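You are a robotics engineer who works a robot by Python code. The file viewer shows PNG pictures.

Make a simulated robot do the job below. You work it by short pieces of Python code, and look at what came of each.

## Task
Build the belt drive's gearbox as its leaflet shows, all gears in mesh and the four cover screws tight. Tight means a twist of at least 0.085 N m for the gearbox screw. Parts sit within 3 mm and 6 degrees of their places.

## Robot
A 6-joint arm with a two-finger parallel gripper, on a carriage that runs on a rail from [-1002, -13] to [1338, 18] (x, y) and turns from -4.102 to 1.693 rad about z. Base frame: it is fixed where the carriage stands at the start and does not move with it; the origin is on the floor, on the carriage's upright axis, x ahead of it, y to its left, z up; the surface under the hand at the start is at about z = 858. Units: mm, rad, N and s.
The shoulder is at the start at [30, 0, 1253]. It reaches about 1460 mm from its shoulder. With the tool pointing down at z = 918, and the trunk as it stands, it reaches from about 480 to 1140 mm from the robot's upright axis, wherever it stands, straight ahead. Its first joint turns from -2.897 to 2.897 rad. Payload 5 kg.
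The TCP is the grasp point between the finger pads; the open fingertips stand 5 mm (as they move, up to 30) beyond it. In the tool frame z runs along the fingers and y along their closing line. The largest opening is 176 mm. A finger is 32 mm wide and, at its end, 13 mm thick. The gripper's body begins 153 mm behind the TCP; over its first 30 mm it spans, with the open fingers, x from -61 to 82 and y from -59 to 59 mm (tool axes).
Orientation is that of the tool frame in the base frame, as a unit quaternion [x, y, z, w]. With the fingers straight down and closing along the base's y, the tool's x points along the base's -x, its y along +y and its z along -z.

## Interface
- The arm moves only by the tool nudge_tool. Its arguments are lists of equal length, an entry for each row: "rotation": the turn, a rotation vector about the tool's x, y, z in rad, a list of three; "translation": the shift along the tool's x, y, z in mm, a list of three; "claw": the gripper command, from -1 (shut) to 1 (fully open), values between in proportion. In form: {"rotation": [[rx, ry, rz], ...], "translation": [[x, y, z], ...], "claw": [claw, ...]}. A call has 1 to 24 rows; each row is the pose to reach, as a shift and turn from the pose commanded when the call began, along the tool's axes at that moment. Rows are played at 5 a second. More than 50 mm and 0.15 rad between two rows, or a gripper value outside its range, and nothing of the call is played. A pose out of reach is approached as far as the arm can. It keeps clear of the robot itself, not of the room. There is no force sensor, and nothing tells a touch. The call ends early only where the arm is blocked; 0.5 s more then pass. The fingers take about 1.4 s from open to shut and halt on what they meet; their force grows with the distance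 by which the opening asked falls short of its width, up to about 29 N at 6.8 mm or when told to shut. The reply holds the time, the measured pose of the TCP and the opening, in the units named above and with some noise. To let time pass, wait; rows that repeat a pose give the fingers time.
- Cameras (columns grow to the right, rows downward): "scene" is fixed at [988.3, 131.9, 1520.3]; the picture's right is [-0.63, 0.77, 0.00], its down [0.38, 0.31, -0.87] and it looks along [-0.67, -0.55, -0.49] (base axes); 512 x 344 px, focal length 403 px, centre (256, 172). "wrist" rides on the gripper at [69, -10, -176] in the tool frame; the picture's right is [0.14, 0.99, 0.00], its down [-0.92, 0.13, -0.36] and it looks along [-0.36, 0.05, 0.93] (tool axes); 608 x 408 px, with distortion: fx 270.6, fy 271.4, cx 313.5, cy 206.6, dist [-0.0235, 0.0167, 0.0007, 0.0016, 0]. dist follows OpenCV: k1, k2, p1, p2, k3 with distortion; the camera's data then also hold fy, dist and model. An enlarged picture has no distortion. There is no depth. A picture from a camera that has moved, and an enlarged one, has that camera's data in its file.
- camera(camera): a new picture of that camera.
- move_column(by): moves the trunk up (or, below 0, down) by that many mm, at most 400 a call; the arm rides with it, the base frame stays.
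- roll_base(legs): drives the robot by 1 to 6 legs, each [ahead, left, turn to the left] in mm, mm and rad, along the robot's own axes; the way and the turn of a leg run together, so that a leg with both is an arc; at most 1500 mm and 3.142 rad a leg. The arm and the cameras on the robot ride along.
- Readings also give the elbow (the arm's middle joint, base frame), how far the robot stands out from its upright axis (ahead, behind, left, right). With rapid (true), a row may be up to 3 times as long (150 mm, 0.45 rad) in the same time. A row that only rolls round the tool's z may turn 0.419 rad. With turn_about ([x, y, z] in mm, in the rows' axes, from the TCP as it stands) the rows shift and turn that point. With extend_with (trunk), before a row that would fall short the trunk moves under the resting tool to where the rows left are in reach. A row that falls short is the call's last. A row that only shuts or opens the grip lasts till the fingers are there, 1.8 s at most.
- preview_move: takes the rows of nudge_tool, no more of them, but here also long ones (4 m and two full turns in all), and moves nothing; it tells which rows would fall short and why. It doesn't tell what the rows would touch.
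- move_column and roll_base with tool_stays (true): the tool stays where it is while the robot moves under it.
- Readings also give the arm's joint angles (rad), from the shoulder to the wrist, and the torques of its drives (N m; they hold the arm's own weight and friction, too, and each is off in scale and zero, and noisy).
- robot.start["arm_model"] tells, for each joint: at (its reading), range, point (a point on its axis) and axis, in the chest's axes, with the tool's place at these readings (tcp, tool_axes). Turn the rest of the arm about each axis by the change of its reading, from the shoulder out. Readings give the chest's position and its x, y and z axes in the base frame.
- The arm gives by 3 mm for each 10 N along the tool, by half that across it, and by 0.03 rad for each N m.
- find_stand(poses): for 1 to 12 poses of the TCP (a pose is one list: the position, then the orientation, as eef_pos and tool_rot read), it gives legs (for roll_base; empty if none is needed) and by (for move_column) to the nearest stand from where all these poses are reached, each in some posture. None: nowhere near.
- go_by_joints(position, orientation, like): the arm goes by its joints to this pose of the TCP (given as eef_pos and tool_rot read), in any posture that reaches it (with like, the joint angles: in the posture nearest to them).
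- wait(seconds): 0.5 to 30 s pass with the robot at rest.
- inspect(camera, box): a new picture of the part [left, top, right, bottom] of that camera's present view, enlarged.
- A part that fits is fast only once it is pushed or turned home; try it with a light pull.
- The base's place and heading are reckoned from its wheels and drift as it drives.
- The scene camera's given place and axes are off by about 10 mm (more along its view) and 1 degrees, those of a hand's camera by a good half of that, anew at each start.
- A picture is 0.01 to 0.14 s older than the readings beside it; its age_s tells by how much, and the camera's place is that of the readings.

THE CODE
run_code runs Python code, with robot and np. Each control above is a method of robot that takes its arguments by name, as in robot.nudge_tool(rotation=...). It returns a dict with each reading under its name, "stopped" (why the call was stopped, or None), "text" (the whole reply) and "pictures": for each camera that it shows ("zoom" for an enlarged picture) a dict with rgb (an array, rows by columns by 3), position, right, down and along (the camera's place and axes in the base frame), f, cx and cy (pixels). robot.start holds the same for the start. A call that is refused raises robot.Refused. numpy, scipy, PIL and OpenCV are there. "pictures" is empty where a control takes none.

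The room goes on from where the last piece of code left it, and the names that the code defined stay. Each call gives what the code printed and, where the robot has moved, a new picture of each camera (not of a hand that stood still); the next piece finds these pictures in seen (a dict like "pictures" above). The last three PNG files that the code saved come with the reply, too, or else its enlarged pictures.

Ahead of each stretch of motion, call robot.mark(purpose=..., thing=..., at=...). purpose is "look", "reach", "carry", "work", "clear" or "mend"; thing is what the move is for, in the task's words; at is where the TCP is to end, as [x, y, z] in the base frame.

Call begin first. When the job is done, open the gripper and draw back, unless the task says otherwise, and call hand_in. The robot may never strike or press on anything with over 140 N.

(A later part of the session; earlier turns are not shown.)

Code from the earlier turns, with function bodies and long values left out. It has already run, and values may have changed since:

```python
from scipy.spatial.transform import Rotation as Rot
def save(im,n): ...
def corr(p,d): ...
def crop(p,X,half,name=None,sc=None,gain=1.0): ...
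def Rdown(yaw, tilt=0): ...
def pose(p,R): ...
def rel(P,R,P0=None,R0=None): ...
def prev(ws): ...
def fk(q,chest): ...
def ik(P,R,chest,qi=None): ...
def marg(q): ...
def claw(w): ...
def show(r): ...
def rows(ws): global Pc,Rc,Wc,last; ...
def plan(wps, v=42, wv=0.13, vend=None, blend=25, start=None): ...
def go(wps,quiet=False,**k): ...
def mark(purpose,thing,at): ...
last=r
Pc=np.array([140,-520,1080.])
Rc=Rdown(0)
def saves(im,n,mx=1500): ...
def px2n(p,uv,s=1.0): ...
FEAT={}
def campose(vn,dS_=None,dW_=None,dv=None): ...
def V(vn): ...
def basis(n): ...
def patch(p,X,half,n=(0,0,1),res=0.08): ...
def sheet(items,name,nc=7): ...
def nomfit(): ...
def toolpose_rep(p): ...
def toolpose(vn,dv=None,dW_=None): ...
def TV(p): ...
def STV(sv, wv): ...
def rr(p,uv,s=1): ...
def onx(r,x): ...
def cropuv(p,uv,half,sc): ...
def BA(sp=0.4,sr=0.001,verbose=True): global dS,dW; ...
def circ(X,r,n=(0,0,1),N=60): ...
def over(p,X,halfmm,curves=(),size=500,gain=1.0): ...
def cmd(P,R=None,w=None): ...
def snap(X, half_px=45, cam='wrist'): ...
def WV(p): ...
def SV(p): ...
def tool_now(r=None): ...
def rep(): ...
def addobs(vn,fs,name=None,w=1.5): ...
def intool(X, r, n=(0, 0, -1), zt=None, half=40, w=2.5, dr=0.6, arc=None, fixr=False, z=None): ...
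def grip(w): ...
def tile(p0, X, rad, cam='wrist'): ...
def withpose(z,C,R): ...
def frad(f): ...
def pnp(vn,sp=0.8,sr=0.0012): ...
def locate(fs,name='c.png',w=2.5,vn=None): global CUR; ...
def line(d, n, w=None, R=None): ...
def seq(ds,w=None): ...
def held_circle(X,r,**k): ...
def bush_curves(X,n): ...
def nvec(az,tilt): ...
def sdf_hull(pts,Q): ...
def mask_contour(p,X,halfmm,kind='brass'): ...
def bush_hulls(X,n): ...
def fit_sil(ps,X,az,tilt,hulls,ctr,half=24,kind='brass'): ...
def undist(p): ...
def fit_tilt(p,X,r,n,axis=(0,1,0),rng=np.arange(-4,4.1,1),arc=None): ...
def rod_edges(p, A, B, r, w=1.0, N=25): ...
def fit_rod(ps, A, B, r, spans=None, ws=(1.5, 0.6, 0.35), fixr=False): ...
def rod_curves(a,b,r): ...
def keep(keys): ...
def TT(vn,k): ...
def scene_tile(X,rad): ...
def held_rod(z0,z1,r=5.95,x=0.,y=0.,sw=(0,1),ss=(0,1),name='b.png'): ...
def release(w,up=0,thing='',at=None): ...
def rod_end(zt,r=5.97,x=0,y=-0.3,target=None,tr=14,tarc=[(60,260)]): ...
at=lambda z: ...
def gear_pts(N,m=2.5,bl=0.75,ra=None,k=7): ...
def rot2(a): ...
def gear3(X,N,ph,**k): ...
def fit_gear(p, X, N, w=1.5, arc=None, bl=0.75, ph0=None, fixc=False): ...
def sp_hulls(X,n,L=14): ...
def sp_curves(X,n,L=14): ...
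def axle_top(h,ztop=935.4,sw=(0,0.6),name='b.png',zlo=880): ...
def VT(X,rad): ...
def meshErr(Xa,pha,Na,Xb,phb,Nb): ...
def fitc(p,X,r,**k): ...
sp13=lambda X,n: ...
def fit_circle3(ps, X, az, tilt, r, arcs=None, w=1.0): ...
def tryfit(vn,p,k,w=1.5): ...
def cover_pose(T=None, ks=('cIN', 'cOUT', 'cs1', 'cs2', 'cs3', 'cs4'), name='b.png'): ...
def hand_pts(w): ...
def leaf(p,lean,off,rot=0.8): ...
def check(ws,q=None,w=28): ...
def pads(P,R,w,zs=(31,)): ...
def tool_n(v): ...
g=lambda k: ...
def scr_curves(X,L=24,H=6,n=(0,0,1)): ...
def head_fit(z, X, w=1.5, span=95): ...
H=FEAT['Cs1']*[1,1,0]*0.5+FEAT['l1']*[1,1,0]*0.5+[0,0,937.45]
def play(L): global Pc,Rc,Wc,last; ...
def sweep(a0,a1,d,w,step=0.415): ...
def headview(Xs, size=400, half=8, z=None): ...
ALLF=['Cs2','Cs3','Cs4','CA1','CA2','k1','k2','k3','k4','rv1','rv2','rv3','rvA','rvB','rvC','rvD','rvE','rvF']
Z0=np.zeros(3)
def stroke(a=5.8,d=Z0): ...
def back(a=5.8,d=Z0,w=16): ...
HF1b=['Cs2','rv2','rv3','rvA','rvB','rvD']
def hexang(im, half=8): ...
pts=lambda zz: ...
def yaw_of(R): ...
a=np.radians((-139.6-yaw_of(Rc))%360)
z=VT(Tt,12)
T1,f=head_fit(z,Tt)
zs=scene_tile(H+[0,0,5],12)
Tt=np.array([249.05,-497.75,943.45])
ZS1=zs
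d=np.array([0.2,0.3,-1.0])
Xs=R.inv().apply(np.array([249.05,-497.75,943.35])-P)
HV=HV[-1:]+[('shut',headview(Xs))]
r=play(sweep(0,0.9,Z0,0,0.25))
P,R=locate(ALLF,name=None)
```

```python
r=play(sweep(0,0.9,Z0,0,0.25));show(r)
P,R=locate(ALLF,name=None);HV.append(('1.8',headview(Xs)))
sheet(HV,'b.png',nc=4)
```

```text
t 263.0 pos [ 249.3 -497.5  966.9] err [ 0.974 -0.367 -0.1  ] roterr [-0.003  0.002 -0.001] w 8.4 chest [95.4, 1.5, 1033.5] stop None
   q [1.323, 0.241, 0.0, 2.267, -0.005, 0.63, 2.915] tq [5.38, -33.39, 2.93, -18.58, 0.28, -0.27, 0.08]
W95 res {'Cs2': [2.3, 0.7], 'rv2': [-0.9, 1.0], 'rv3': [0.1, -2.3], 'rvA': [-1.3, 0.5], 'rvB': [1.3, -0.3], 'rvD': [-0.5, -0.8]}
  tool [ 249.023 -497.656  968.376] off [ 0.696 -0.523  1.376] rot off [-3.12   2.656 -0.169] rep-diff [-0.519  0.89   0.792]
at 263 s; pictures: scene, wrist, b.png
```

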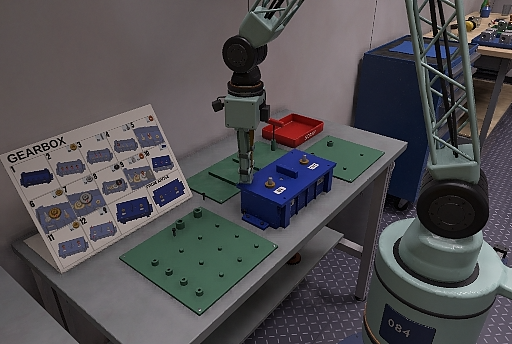

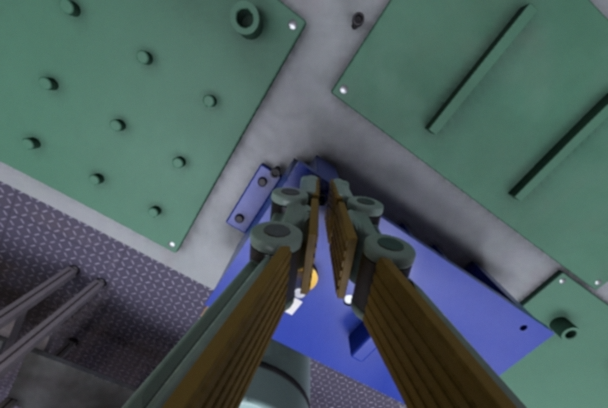

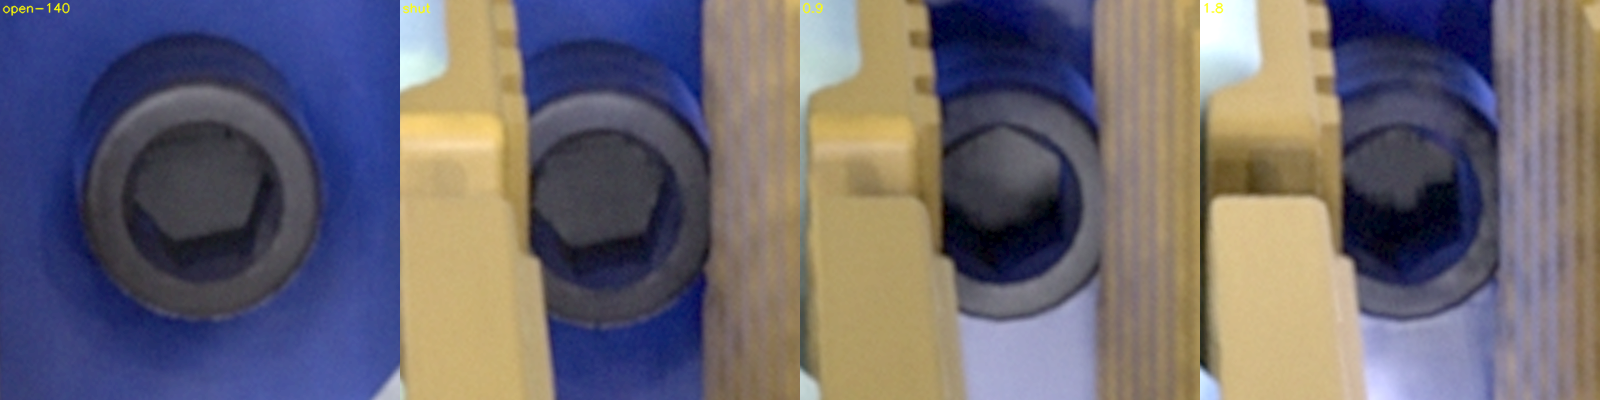

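```python
a=np.radians((-139.6-yaw_of(Rc))%360);print(a)
r=back(a,[0,0,0],w=18);show(r)
P,R=locate(['Cs2','Cs3','Cs4','CA1','rvA','rvF'],name=None)
Tt=np.r_[FEAT['l1'][:2],943.1];z=VT(Tt,12);T1,f=head_fit(z,Tt);Xs=R.inv().apply(T1-P);print('head',T1,f['rms'],'in tool',Xs)
HV=[HV[0],('open-140',headview(Xs,z=z))];sheet(HV,'b.png',nc=3)
def avg_tile(X,rad,n=6):
    zs=[scene_tile(X,rad) for _ in range(n)];z=dict(zs[0]);z['rgb']=np.mean([a['rgb'].astype(float) for a in zs],0).round().astype(np.uint8);return z
zs=avg_tile(H+[0,0,5],12)
cv=[circ(Tt*[0,0,1]+[249.05,-497.75,0],4.8,n=(0,0,1)),circ(np.array([249.05,-497.75,937.45]),4.8)]
save(np.hstack([over(ZS1,H+[0,0,4],10,cv,size=700,gain=2),over(zs,H+[0,0,4],10,cv,size=700,gain=2)]),'a.png');ZS2=zs
```

```text
1.7999999999999996
t 265.1 pos [ 249.2 -497.7  966.3] err [ 0.874 -0.567 -0.7  ] roterr [-0.004  0.     0.006] w 17.5 chest [95.4, 1.4, 1033.5] stop None
   q [1.325, 0.243, 0.0, 2.267, 0.0, 0.63, 1.103] tq [4.68, -36.3, 2.84, -18.58, 0.02, -0.09, 0.07]
W96 res {'Cs2': [-1.1, 0.8], 'Cs3': [0.7, 0.6], 'Cs4': [0.1, -1.3], 'CA1': [-0.8, 0.8], 'rvA': [0.7, -0.9], 'rvF': [-0.0, -1.7]}
  tool [ 248.916 -498.014  967.704] off [ 0.589 -0.881  0.704] rot off [-2.324  1.001  5.479] rep-diff [-0.253 -0.331  0.184]
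head [ 248.819 -497.925  943.1  ] 0.06209379373942558 in tool [ 0.041 -0.157 24.604]
at 265 s; pictures: scene, wrist, b.png, a.png
```

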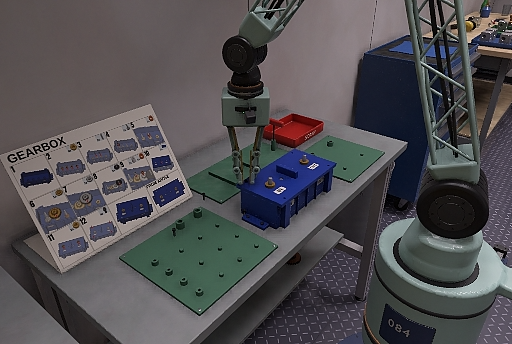

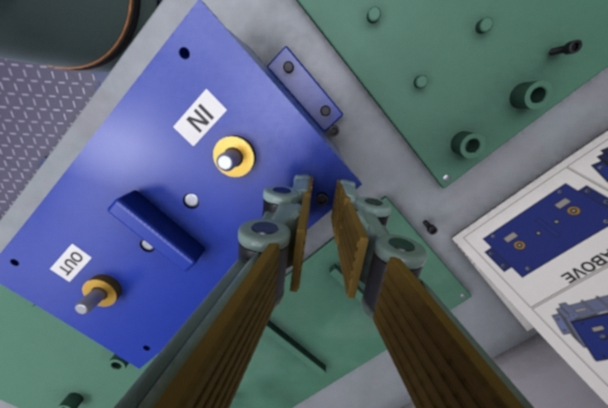

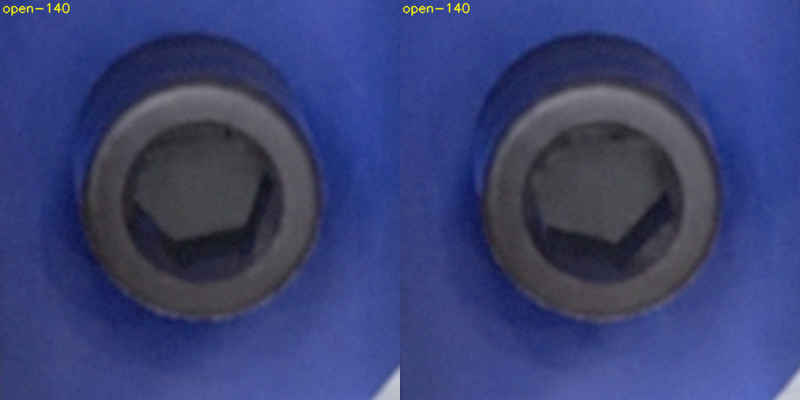

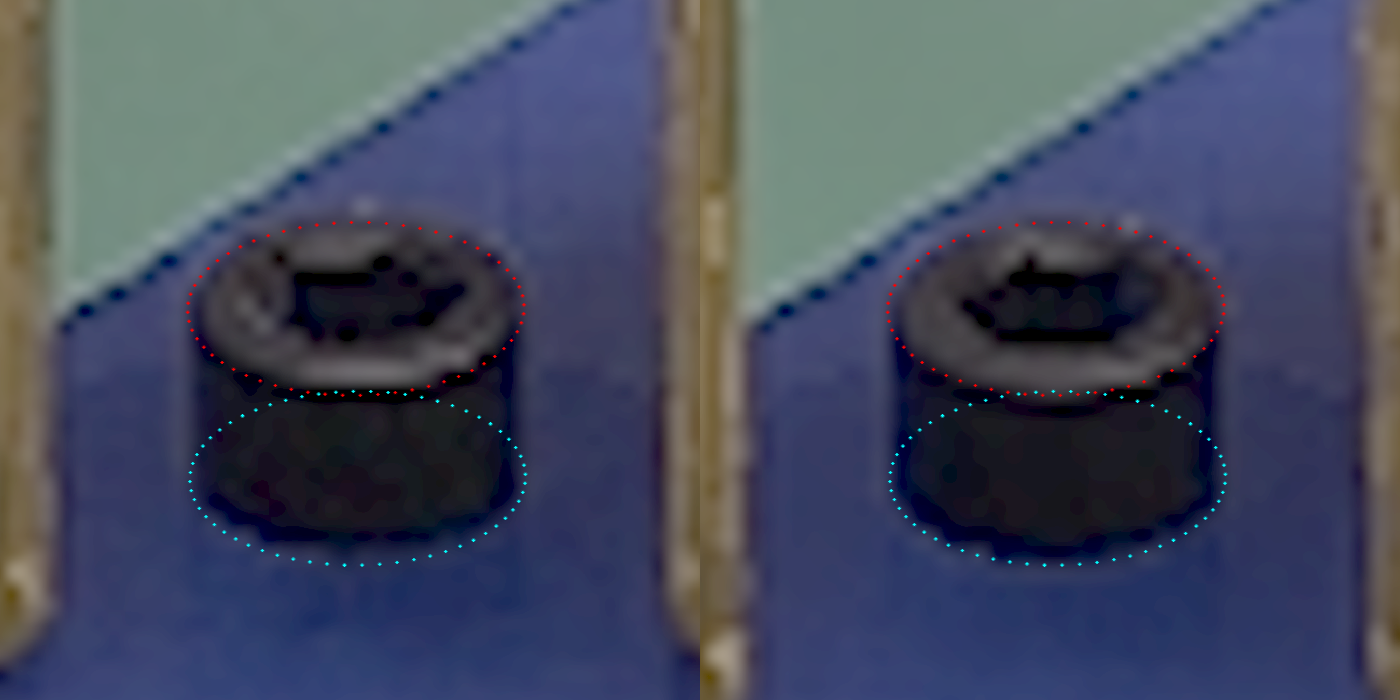

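```python
HV=HV[-1:]
r=play([(0,Z0,0)]+sweep(0,0.9,Z0,0,0.25));show(r)
P,R=locate(ALLF,name=None);HV.append(('0.9',headview(Xs)))
r=play(sweep(0,0.45,Z0,0,0.25));show(r)
P,R=locate(ALLF,name=None);HV.append(('1.35',headview(Xs)))
sheet(HV,'b.png',nc=3)
```

```text
t 267.2 pos [ 248.9 -497.6  966.3] err [ 0.574 -0.467 -0.7  ] roterr [0.002 0.004 0.005] w 9.5 chest [95.4, 1.4, 1033.5] stop None
   q [1.323, 0.243, 0.0, 2.265, -0.005, 0.635, 2.012] tq [5.54, -35.84, 2.75, -18.68, -0.01, 0.0, 0.06]
W97 res {'Cs2': [-0.6, 0.4], 'Cs3': [0.0, 0.4], 'rv3': [0.3, 1.0], 'rvA': [0.5, -1.0], 'rvB': [0.4, -0.1], 'rvF': [-0.7, -0.8]}
  tool [ 248.715 -497.964  967.584] off [ 0.389 -0.832  0.584] rot off [2.191 4.849 1.934] rep-diff [-0.097  0.672 -0.986]
t 268.1 pos [ 249.2 -497.6  966.6] err [ 0.874 -0.467 -0.4  ] roterr [ 0.003  0.001 -0.002] w 9.2 chest [95.5, 1.4, 1033.5] stop None
   q [1.323, 0.244, 0.0, 2.264, -0.003, 0.639, 2.468] tq [5.62, -35.91, 3.0, -18.78, -0.03, -0.03, -0.04]
W98 res {'Cs3': [0.0, -0.3], 'CA1': [0.3, 0.9], 'rv3': [0.1, -0.4], 'rvA': [-0.7, 0.2], 'rvB': [0.1, -0.3]}
  tool [ 248.967 -497.849  968.004] off [ 0.641 -0.717  1.004] rot off [ 3.027  4.935 -2.341] rep-diff [-1.169 -0.165  0.095]
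at 268 s; pictures: scene, wrist, b.png
```

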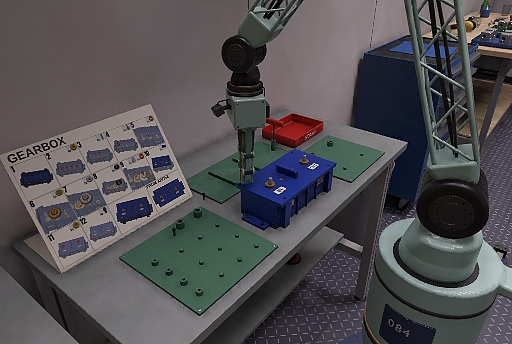

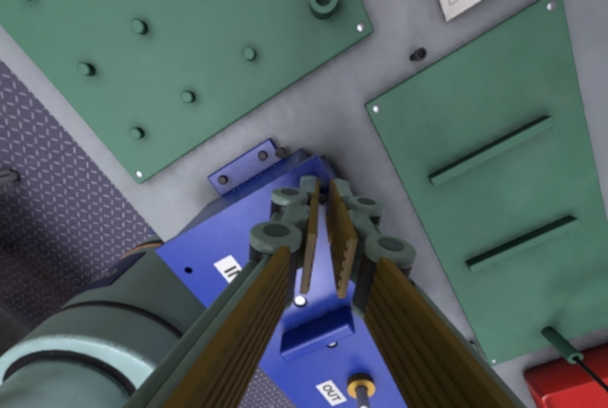

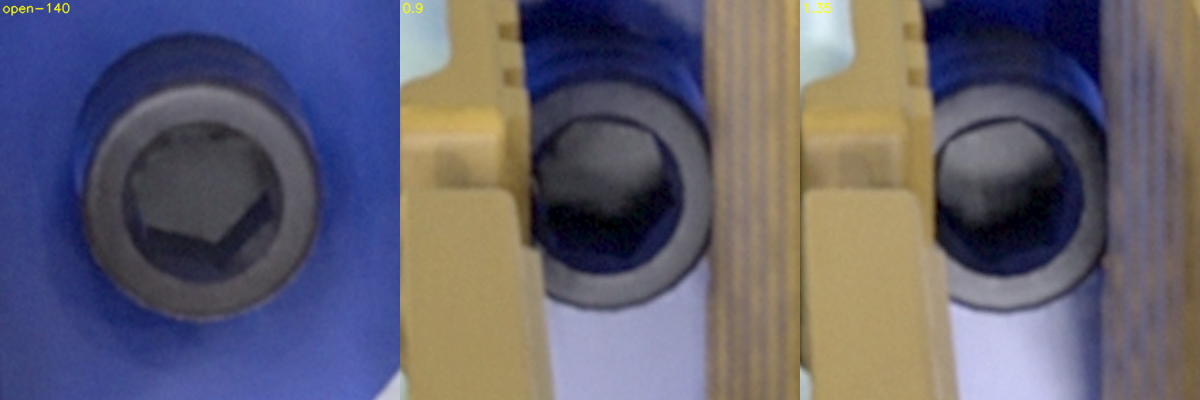

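```python
r=play(sweep(0,0.45,Z0,0,0.15));show(r)
P,R=locate(HF1b,name=None);HV.append(('1.8',headview(Xs)))
sheet(HV[-3:],'b.png',nc=3)
for i in range(3):
    r=robot.wait(seconds=0.5);print(r['grip_width'],r['joint angles'][6],r['joint torques'][6])
```

```text
t 269.0 pos [ 249.1 -497.5  966.9] err [ 0.774 -0.367 -0.1  ] roterr [0.004 0.002 0.001] w 9.2 chest [95.4, 1.4, 1033.5] stop None
   q [1.325, 0.244, 0.0, 2.262, 0.0, 0.641, 2.908] tq [5.32, -36.48, 3.15, -18.89, 0.28, -0.14, 0.08]
W99 res {'Cs2': [1.9, 0.9], 'rv2': [-1.0, 0.8], 'rv3': [0.3, -1.5], 'rvA': [-1.8, 0.4], 'rvB': [1.3, -0.4], 'rvD': [-0.4, -0.9]}
  tool [ 248.955 -497.713  968.301] off [ 0.628 -0.58   1.301] rot off [5.481 1.967 0.625] rep-diff [-0.166  1.814  0.96 ]
9.2 2.909 0.07
9.2 2.908 0.1
9.2 2.908 0.04
at 271 s; pictures: scene, wrist, b.png
```

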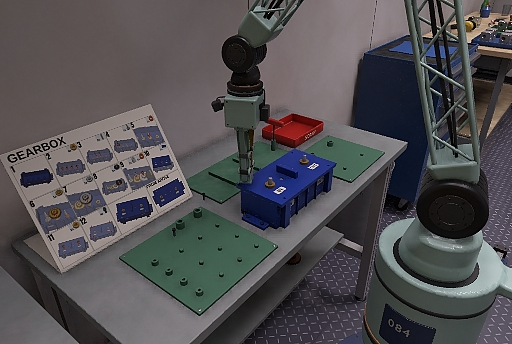

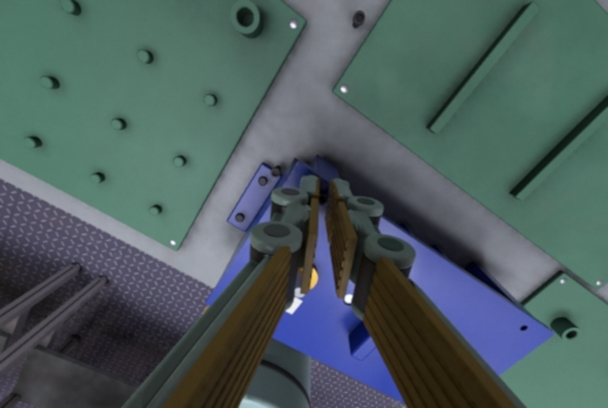

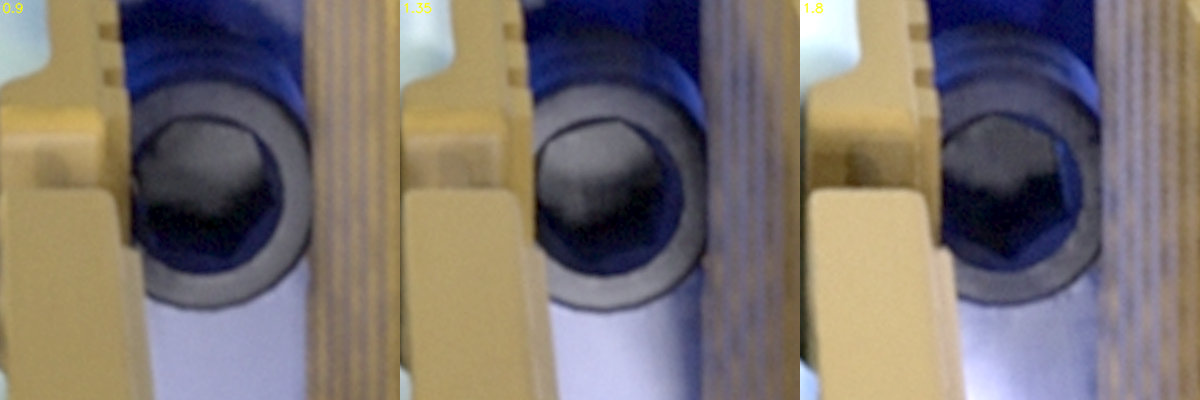

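```python
z0=P[2];tq0=np.array(last['joint torques']);HV=HV[-1:]
for step in(4.0,3.0,3.0):
    r=rows(seq([[0,0,step/2],[0,0,step]]));show(r)
    P,R=locate(HF1b,name=None);F=(1.0-(P-Pc)[2])*3.33
    print('rise',round(P[2]-z0,2),'pull about',round(F,1),'N; torque change',np.array(r['joint torques'])-tq0)
    HV.append(('%.0f N'%F,headview(Xs)))
    if P[2]-z0>1.5: break
sheet(HV,'b.png',nc=4)
```

```text
t 271.2 pos [ 249.1 -497.6  966.9] err [ 0.774 -0.467 -4.1  ] roterr [0.007 0.    0.001] w 9.0 chest [95.6, 1.2, 1033.3] stop None
   q [1.326, 0.244, 0.0, 2.262, 0.003, 0.642, 2.902] tq [6.71, -41.94, 2.83, -22.89, -0.5, -0.27, 0.22]
W100 res {'Cs2': [1.7, 1.4], 'rv2': [-1.0, 1.0], 'rv3': [0.3, -1.6], 'rvA': [-1.9, 0.4], 'rvB': [1.9, -0.7], 'rvD': [-0.5, -1.0]}
  tool [ 248.948 -497.872  968.314] off [ 0.622 -0.74  -2.686] rot off [8.287 0.533 1.174] rep-diff [0.272 0.547 1.151]
rise 0.01 pull about 12.3 N; torque change [ 1.39 -5.46 -0.32 -4.   -0.78 -0.13  0.14]
t 272.2 pos [ 248.5 -498.3  975.7] err [ 0.174 -1.167  1.7  ] roterr [ 0.002 -0.001  0.001] w 0.0 chest [95.4, 1.2, 1033.6] stop None
   q [1.325, 0.234, 0.0, 2.255, 0.0, 0.654, 2.909] tq [4.5, -36.12, 2.83, -19.25, 0.08, 0.1, 0.02]
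W101 res {'Cs2': [1.0, 1.1], 'rv2': [-0.6, 0.8], 'rv3': [0.2, -1.3], 'rvA': [-2.0, 0.4], 'rvB': [1.6, -0.6], 'rvD': [-0.4, -0.8]}
  tool [ 248.944 -498.197  975.76 ] off [ 0.617 -1.064  1.76 ] rot off [ 4.633  1.101 -1.556] rep-diff [-0.471  0.389  0.609]
rise 7.46 pull about -2.5 N; torque change [-0.82  0.36 -0.32 -0.36 -0.2   0.24 -0.06]
at 272 s; pictures: scene, wrist, b.png
```

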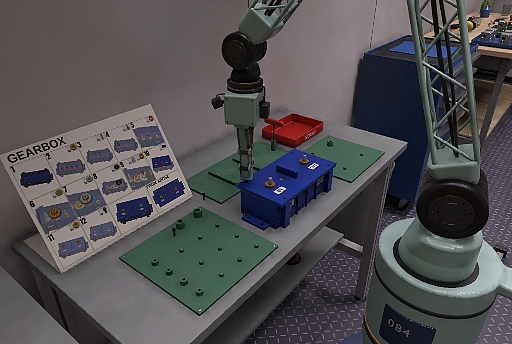

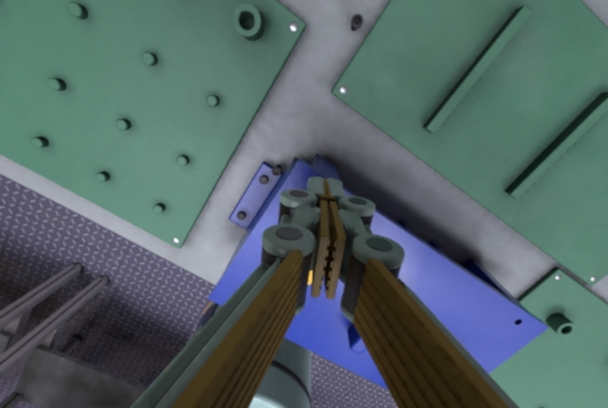

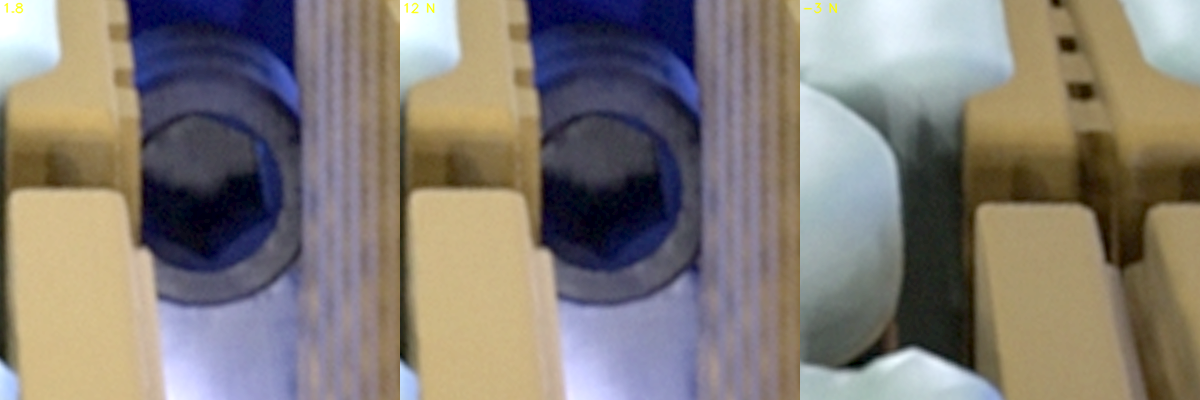

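```python
for rot,tr in(([[0,0,-0.4],[0,0,-0.4]],[[0,0,-10],[0,0,-300]]),([[0,0,-0.1],[0,0,-0.1]],[[0,0,-10],[0,0,-300]])):
    try:
        robot.nudge_tool(rotation=rot,translation=tr,claw=[-1,-1]);print('played?!')
    except robot.Refused as e: print('refused:',e)
```

```text
refused: row 1 steps farther than a row can; nothing moved
refused: row 2 steps farther than a row can; nothing moved
at 272 s; pictures: scene, wrist
```

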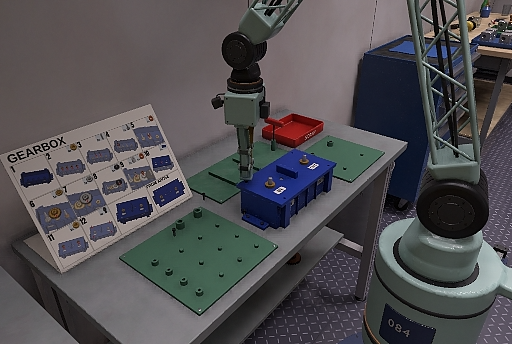

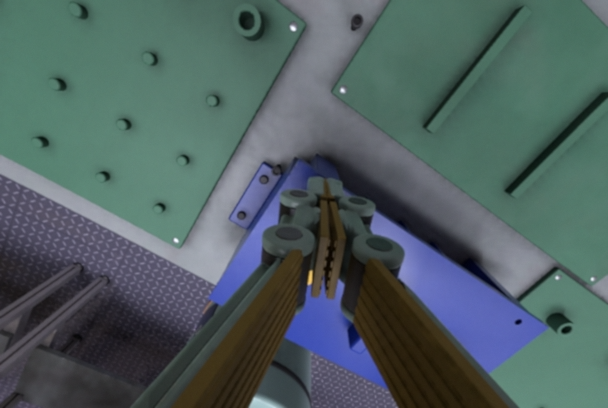

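```python
ps=[TT('W23','scr4'),TT('W72','scr4'),TT('W74','scr4'),scene_tile(np.array([290,-462,862.]),15)]
Bo=np.array([292.5,-456,863.5])
it=[]
for p in ps: it.append(('',over(p,np.array([290,-463,862.]),20,[circ(Bo,4,n=(0,0,1)),circ(Bo-[0,0,5],5),scr_curves(FEAT['scr4'])[0]],size=700,gain=1.6)))
sheet(it,'a.png',nc=2)
z=VT(np.array([278,-480,937.45]),35)
e=np.array([[278.5-(y+509.5)*0.0113,y,937.45] for y in np.arange(-509.5,-420,3)])
save(over(z,np.array([278,-480,937.45]),40,[e],size=900,gain=1.4),'b.png')
```

```text
at 272 s; pictures: a.png, b.png
```

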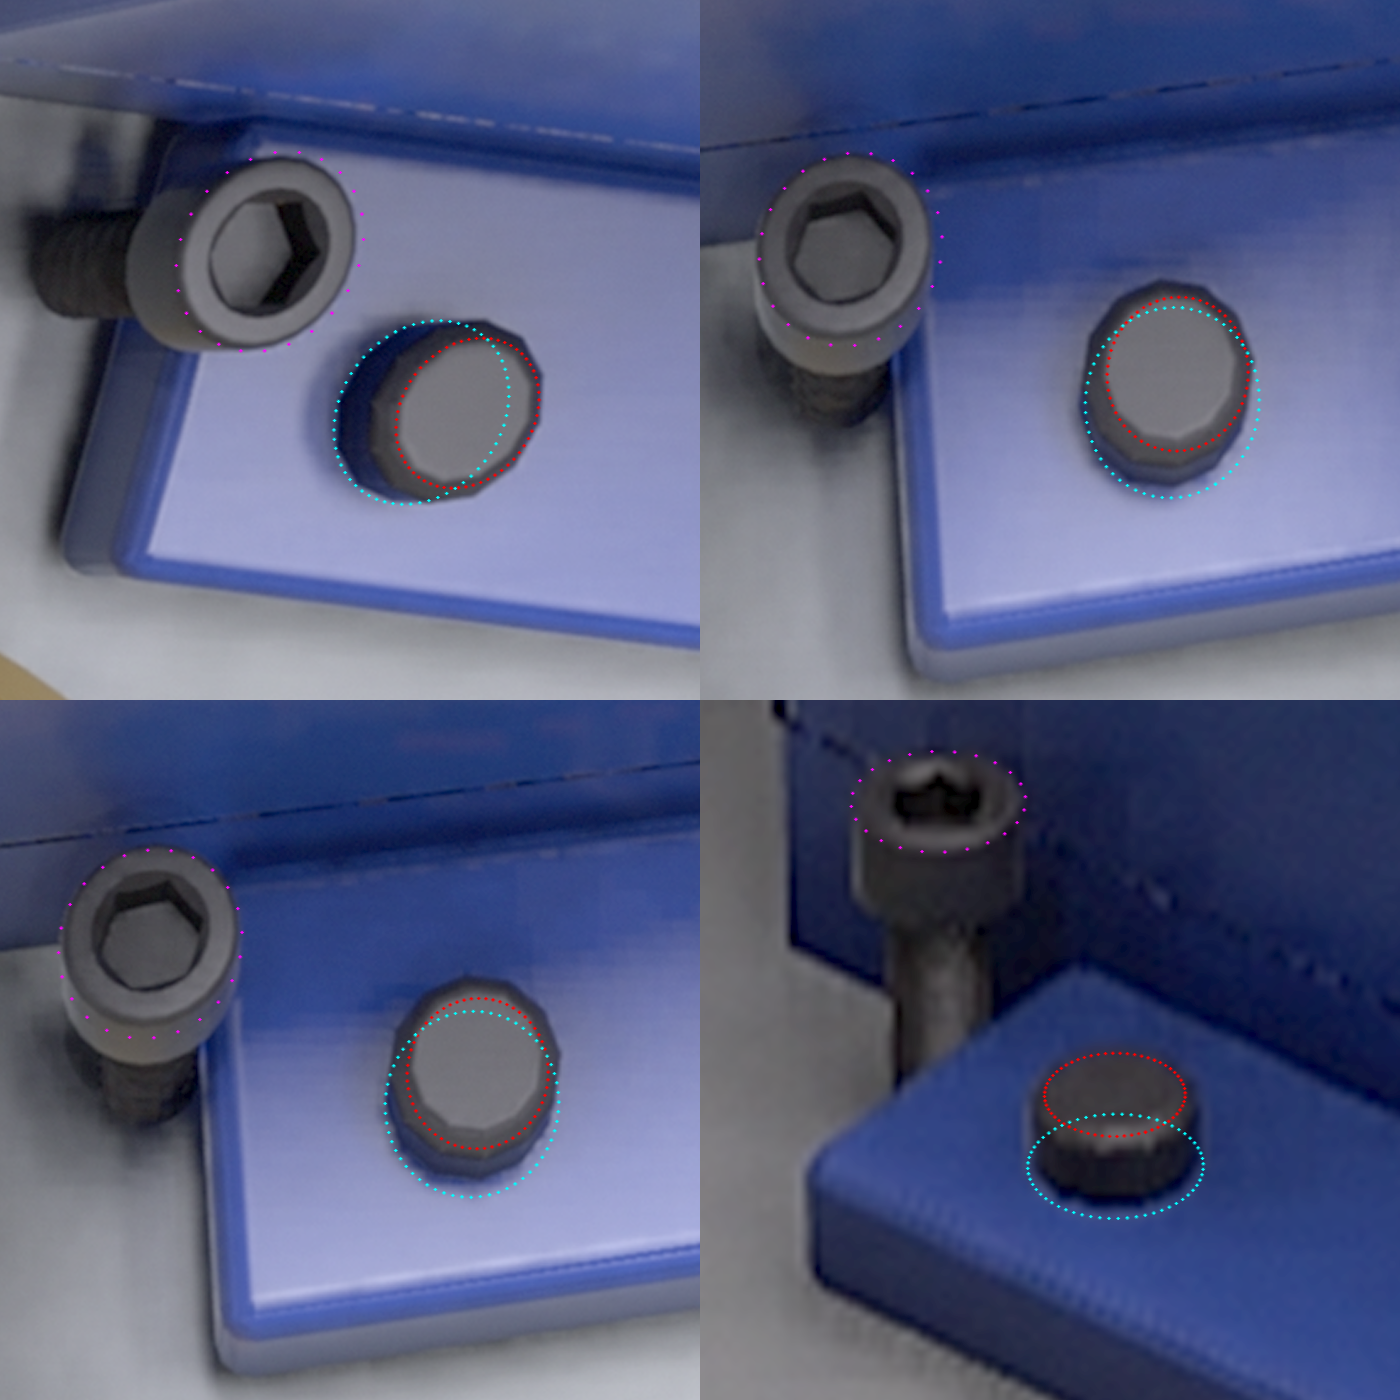

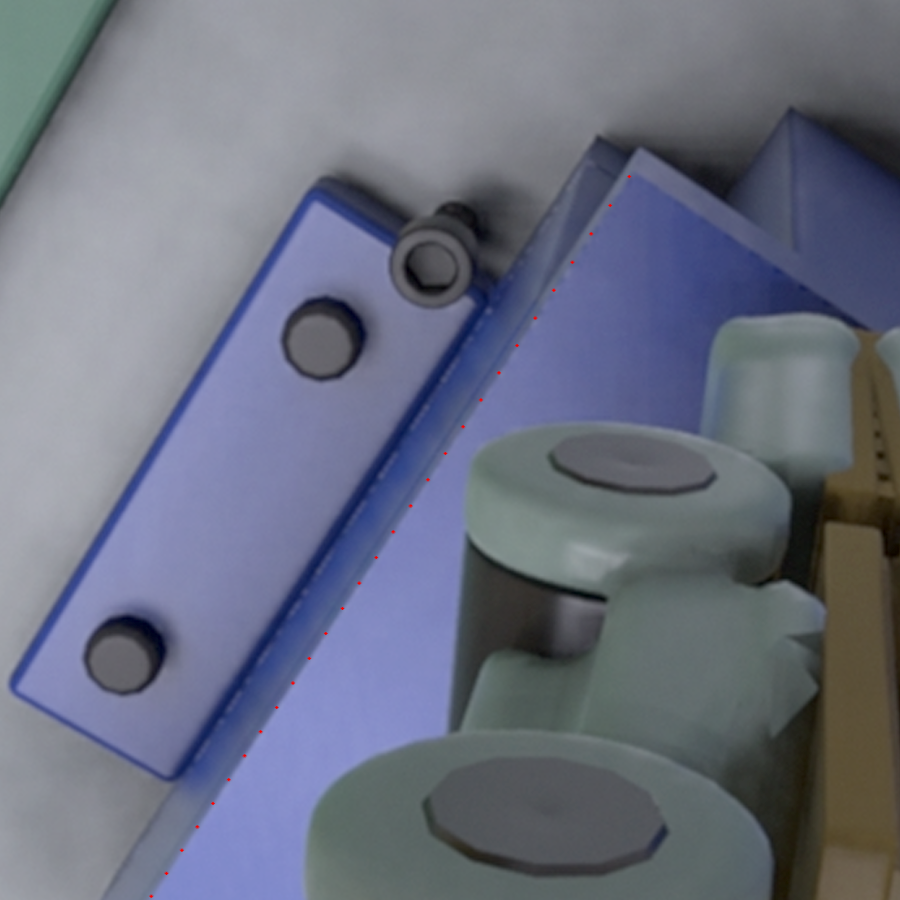

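```python
S=FEAT['scr4']+[-0.15,0,0];RS=Rdown(-180,-3);Xg=np.array([-11.5,0,23.2]);PS=S-RS.apply(Xg);ax=-RS.apply([0,0,1]);print(PS,ax)
OFF=np.array([0.3,-0.6,1.0])
way=[cmd([276,-487,984],Rdown(-212,-1.5),12),cmd(PS+ax*89+[1.5,0,0],RS,20),cmd(PS+ax*14+[0.8,0,0],RS,20)]
ws=plan(way,blend=15,vend=7);check(ws,w=20)
mark('reach','gearbox screw',PS)
r=go(way,blend=15,vend=7)
ALLF=['Cs2','Cs3','Cs4','CA1','CA2','k1','k2','k3','k4','rv1','rv2','rv3','rvA','rvB','rvC','rvD','rvE','rvF']
P,R=locate(ALLF)
z=VT(S-[0,0,4],25);S1,f=head_fit(z,S);print('screw',S1,'in tool',R.inv().apply(S1-P))
save(over(z,S-[0,0,4],28,scr_curves(S1)+[np.vstack(pads(PS,RS,18,zs=(29.7,)))],size=900,gain=1.6),'b.png')
```

```text
[ 299.164 -474.165  895.007] [0.052 0.    0.999]
rows 13 joint margin 0.149 max step 0.11 end [ 1.185  0.327  0.     2.324 -0.099  0.512  2.043] lowest [944, 946, 948, 950, 952, 951, 951, 951, 950, 925, 901, 884, 876]
t 275.2 pos [ 299.9 -473.6  908.4] err [-0.497 -0.035  0.412] roterr [-0.     0.004 -0.004] w 19.6 chest [95.4, 1.3, 1033.5] stop None
   q [1.182, 0.326, 0.0, 2.32, -0.106, 0.52, 2.054] tq [5.16, -39.41, 2.88, -16.1, 0.06, -0.06, 0.0]
W102 res {'Cs3': [0.8, -0.4], 'CA1': [-0.0, 0.7], 'rv3': [-0.4, -0.0], 'rvA': [0.1, -0.0], 'rvB': [-0.6, -0.1]}
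  tool [ 300.002 -474.244  909.556] off [-0.395 -0.679  1.568] rot off [ 1.43   7.054 -4.581] rep-diff [-0.264  0.734 -0.139]
screw [ 286.69  -474.385  872.441] in tool [-11.084   0.255  37.84 ]
at 275 s; pictures: scene, wrist, c.png, b.png
```

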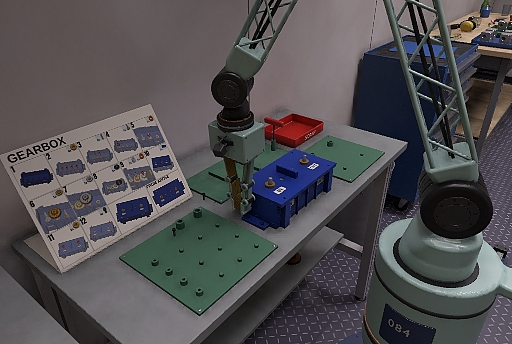

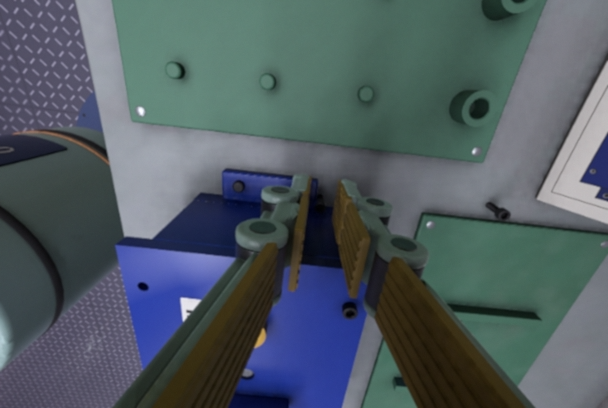

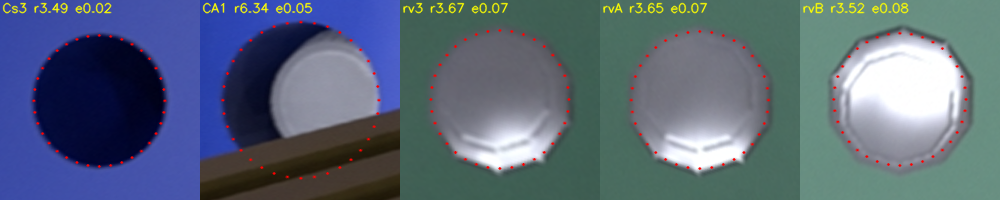

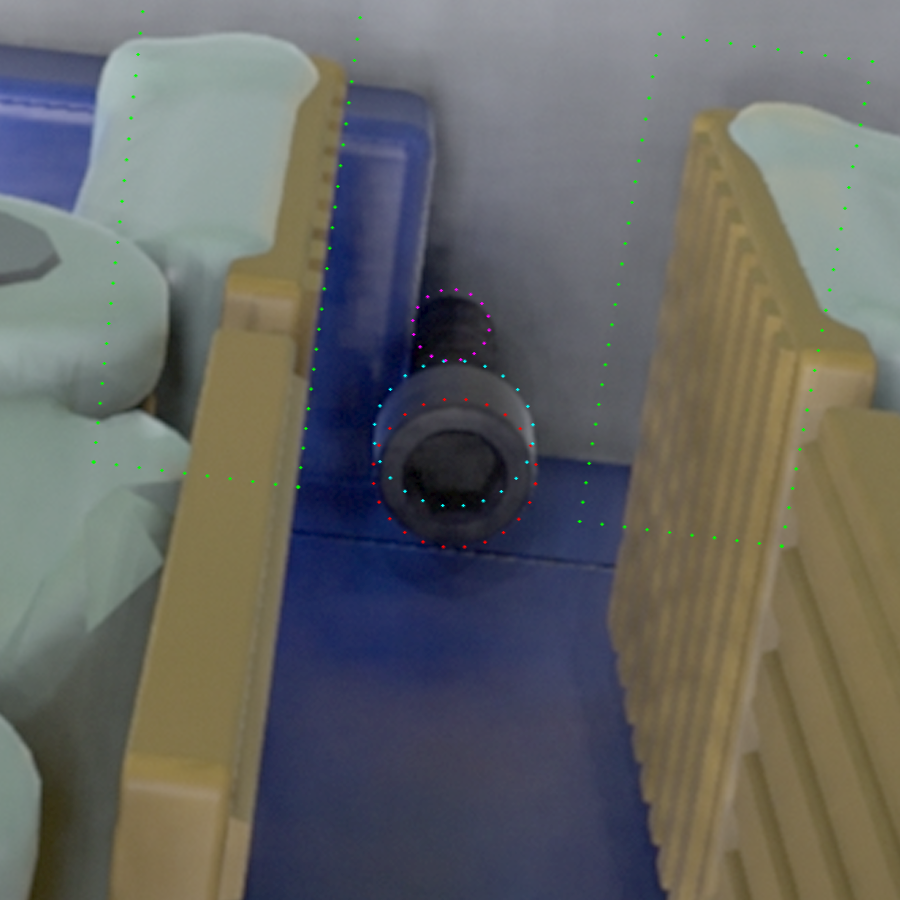

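```python
d=-ax*14.3+[0,-0.1,0]
r=rows(seq([d*0.3,d*0.7,d*0.92,d],w=16));show(r)
F4=['Cs3','CA1','rv3','rvA','rvB']
P,R=locate(F4,name=None)
z=VT(S-[0,0,4],20);S1,f=head_fit(z,S1);Xs=R.inv().apply(S1-P);print('screw',S1,'in tool',Xs)
ims=[('open',over(z,S-[0,0,4],18,scr_curves(S1),size=700,gain=1.8))]
if abs(Xs[1])<0.9 and -13<Xs[0]<-9 and 21<Xs[2]<24.2 and f['rms']<0.15:
    r=grip(0);show(r);P,R=locate(F4,name=None);z=VT(S-[0,0,4],20)
    ims.append(('shut',over(z,S-[0,0,4],18,scr_curves(S1),size=700,gain=1.8)))
sheet(ims,'b.png')
```

```text
t 276.3 pos [ 300.2 -474.   894.5] err [ 0.552 -0.335  0.792] roterr [-0.     0.004 -0.004] w 15.7 chest [95.4, 1.3, 1033.5] stop None
   q [1.182, 0.349, 0.0, 2.33, -0.113, 0.487, 2.063] tq [5.57, -38.54, 3.21, -15.62, 0.02, -0.09, 0.02]
W103 res {'Cs3': [0.7, -0.1], 'CA1': [-1.2, 0.2], 'rv3': [0.2, 0.3], 'rvA': [-0.1, -0.5], 'rvB': [-0.0, 0.0]}
  tool [ 300.162 -474.484  894.817] off [ 0.513 -0.819  1.109] rot off [ 1.446  7.273 -4.454] rep-diff [-0.146  0.104 -0.053]
screw [ 286.538 -474.284  872.441] in tool [-12.267  -0.108  23.148]
grip 9.6 t 277.1
t 277.1 pos [ 300.2 -474.   894.4] err [ 0.552 -0.335  0.692] roterr [-0.     0.004 -0.004] w 9.6 chest [95.4, 1.4, 1033.5] stop None
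   q [1.182, 0.349, 0.0, 2.332, -0.113, 0.485, 2.063] tq [4.97, -39.72, 2.43, -16.3, 0.06, -0.1, -0.01]
W104 res {'Cs3': [-0.0, -0.3], 'rv3': [0.2, 0.6], 'rvA': [-0.1, -0.3], 'rvB': [-0.0, 0.1]}
  tool [ 300.059 -474.491  894.616] off [ 0.41  -0.826  0.909] rot off [ 1.69   6.759 -4.555] rep-diff [-0.093  0.105  0.025]
at 277 s; pictures: scene, wrist, b.png
```

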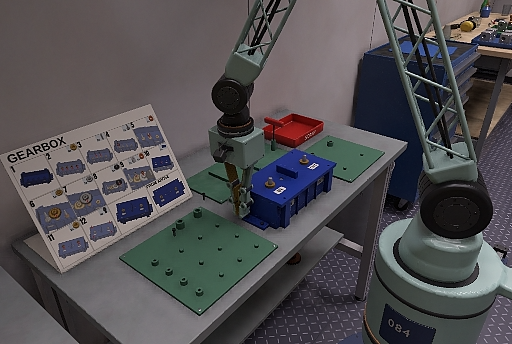

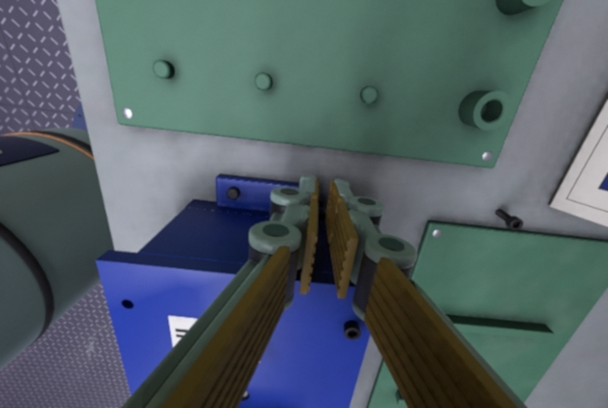

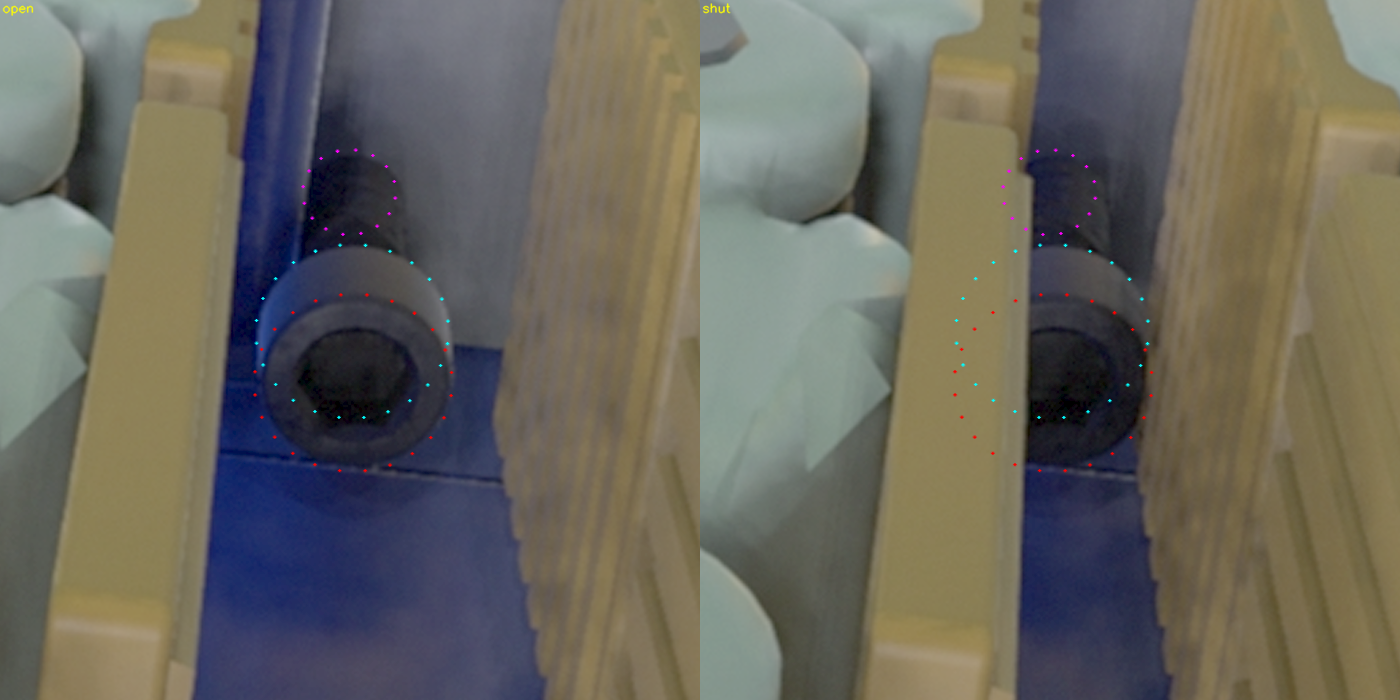

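```python
Xs=R.inv().apply(S1-P)*[1,0,1];ns=R.inv().apply([0,0,-1.]);ns[1]=0;print(Xs,ns)
H=np.r_[(FEAT['Cs3']*0.5+FEAT['l3']*0.5)[:2],937.45];tl=-np.degrees(np.arcsin(ns[0]));RH=Rdown(-146,tl);print(RH.apply(ns))
OFF=np.array([0.4,-0.6,1.0]);ROFF=Rot.from_rotvec([0,0.003,0])
PH=H+[0,0,29]-RH.apply(Xs)
way=[(Pc+ax*112+[1.5,0,0],Rc,0),cmd(PH+[0,0,16],RH,0),cmd(PH,RH,0)]
check(plan(way,vend=6,blend=15)+[cmd(PH-[0,0,20],RH,0)],w=10)
mark('carry','gearbox screw',PH-[0,0,18.5])
r=go(way,vend=6,blend=15)
ALLF=['Cs2','Cs4','CA1','CA2','k1','k2','k3','k4','rv1','rv2','rv3','rvA','rvB','rvC','rvD','rvE','rvF']
P,R=locate(ALLF)
T=P+R.apply(Xs);n_=-R.apply(ns)
z=VT(H+[0,0,12],22)
zs=scene_tile(H+[0,0,10],22)
cv=scr_curves(T,n=n_)+[circ(FEAT['Cs3'],3.5)]
sheet([('',over(z,H+[0,0,12],18,cv,size=700,gain=1.8)),('',over(zs,H+[0,0,12],20,cv,size=700,gain=1.8))],'b.png')
print('tip',T-24*n_,'hole',H)
```

```text
[-12.188  -0.     22.936] [0.059 0.    0.998]
[ 0.  0. -1.]
rows 12 joint margin 0.05 max step 0.12 end [ 1.169  0.077  0.     2.516 -0.108  0.539  1.472] lowest [881, 913, 953, 974, 973, 973, 972, 972, 972, 963, 956, 936]
t 279.7 pos [ 258.7 -358.6  988.1] err [ 0.696 -0.549  0.474] roterr [-0.001  0.002 -0.004] w 9.6 chest [95.5, 1.5, 1033.5] stop None
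   q [1.164, 0.042, 0.0, 2.487, -0.103, 0.602, 1.473] tq [4.71, -22.12, 3.01, -18.69, -0.08, -0.09, 0.04]
W105 res {'Cs2': [-0.4, 0.1], 'CA1': [-0.3, 0.9], 'rv3': [0.2, -1.0], 'rvA': [-0.2, -1.2], 'rvB': [0.9, 0.4]}
  tool [ 258.039 -358.621  989.268] off [ 0.035 -0.57   1.643] rot off [-1.22   3.955 -6.275] rep-diff [-1.046  0.555  0.148]
tip [ 246.737 -366.169  943.113] hole [ 247.194 -366.212  937.45 ]
at 280 s; pictures: scene, wrist, c.png, b.png
```

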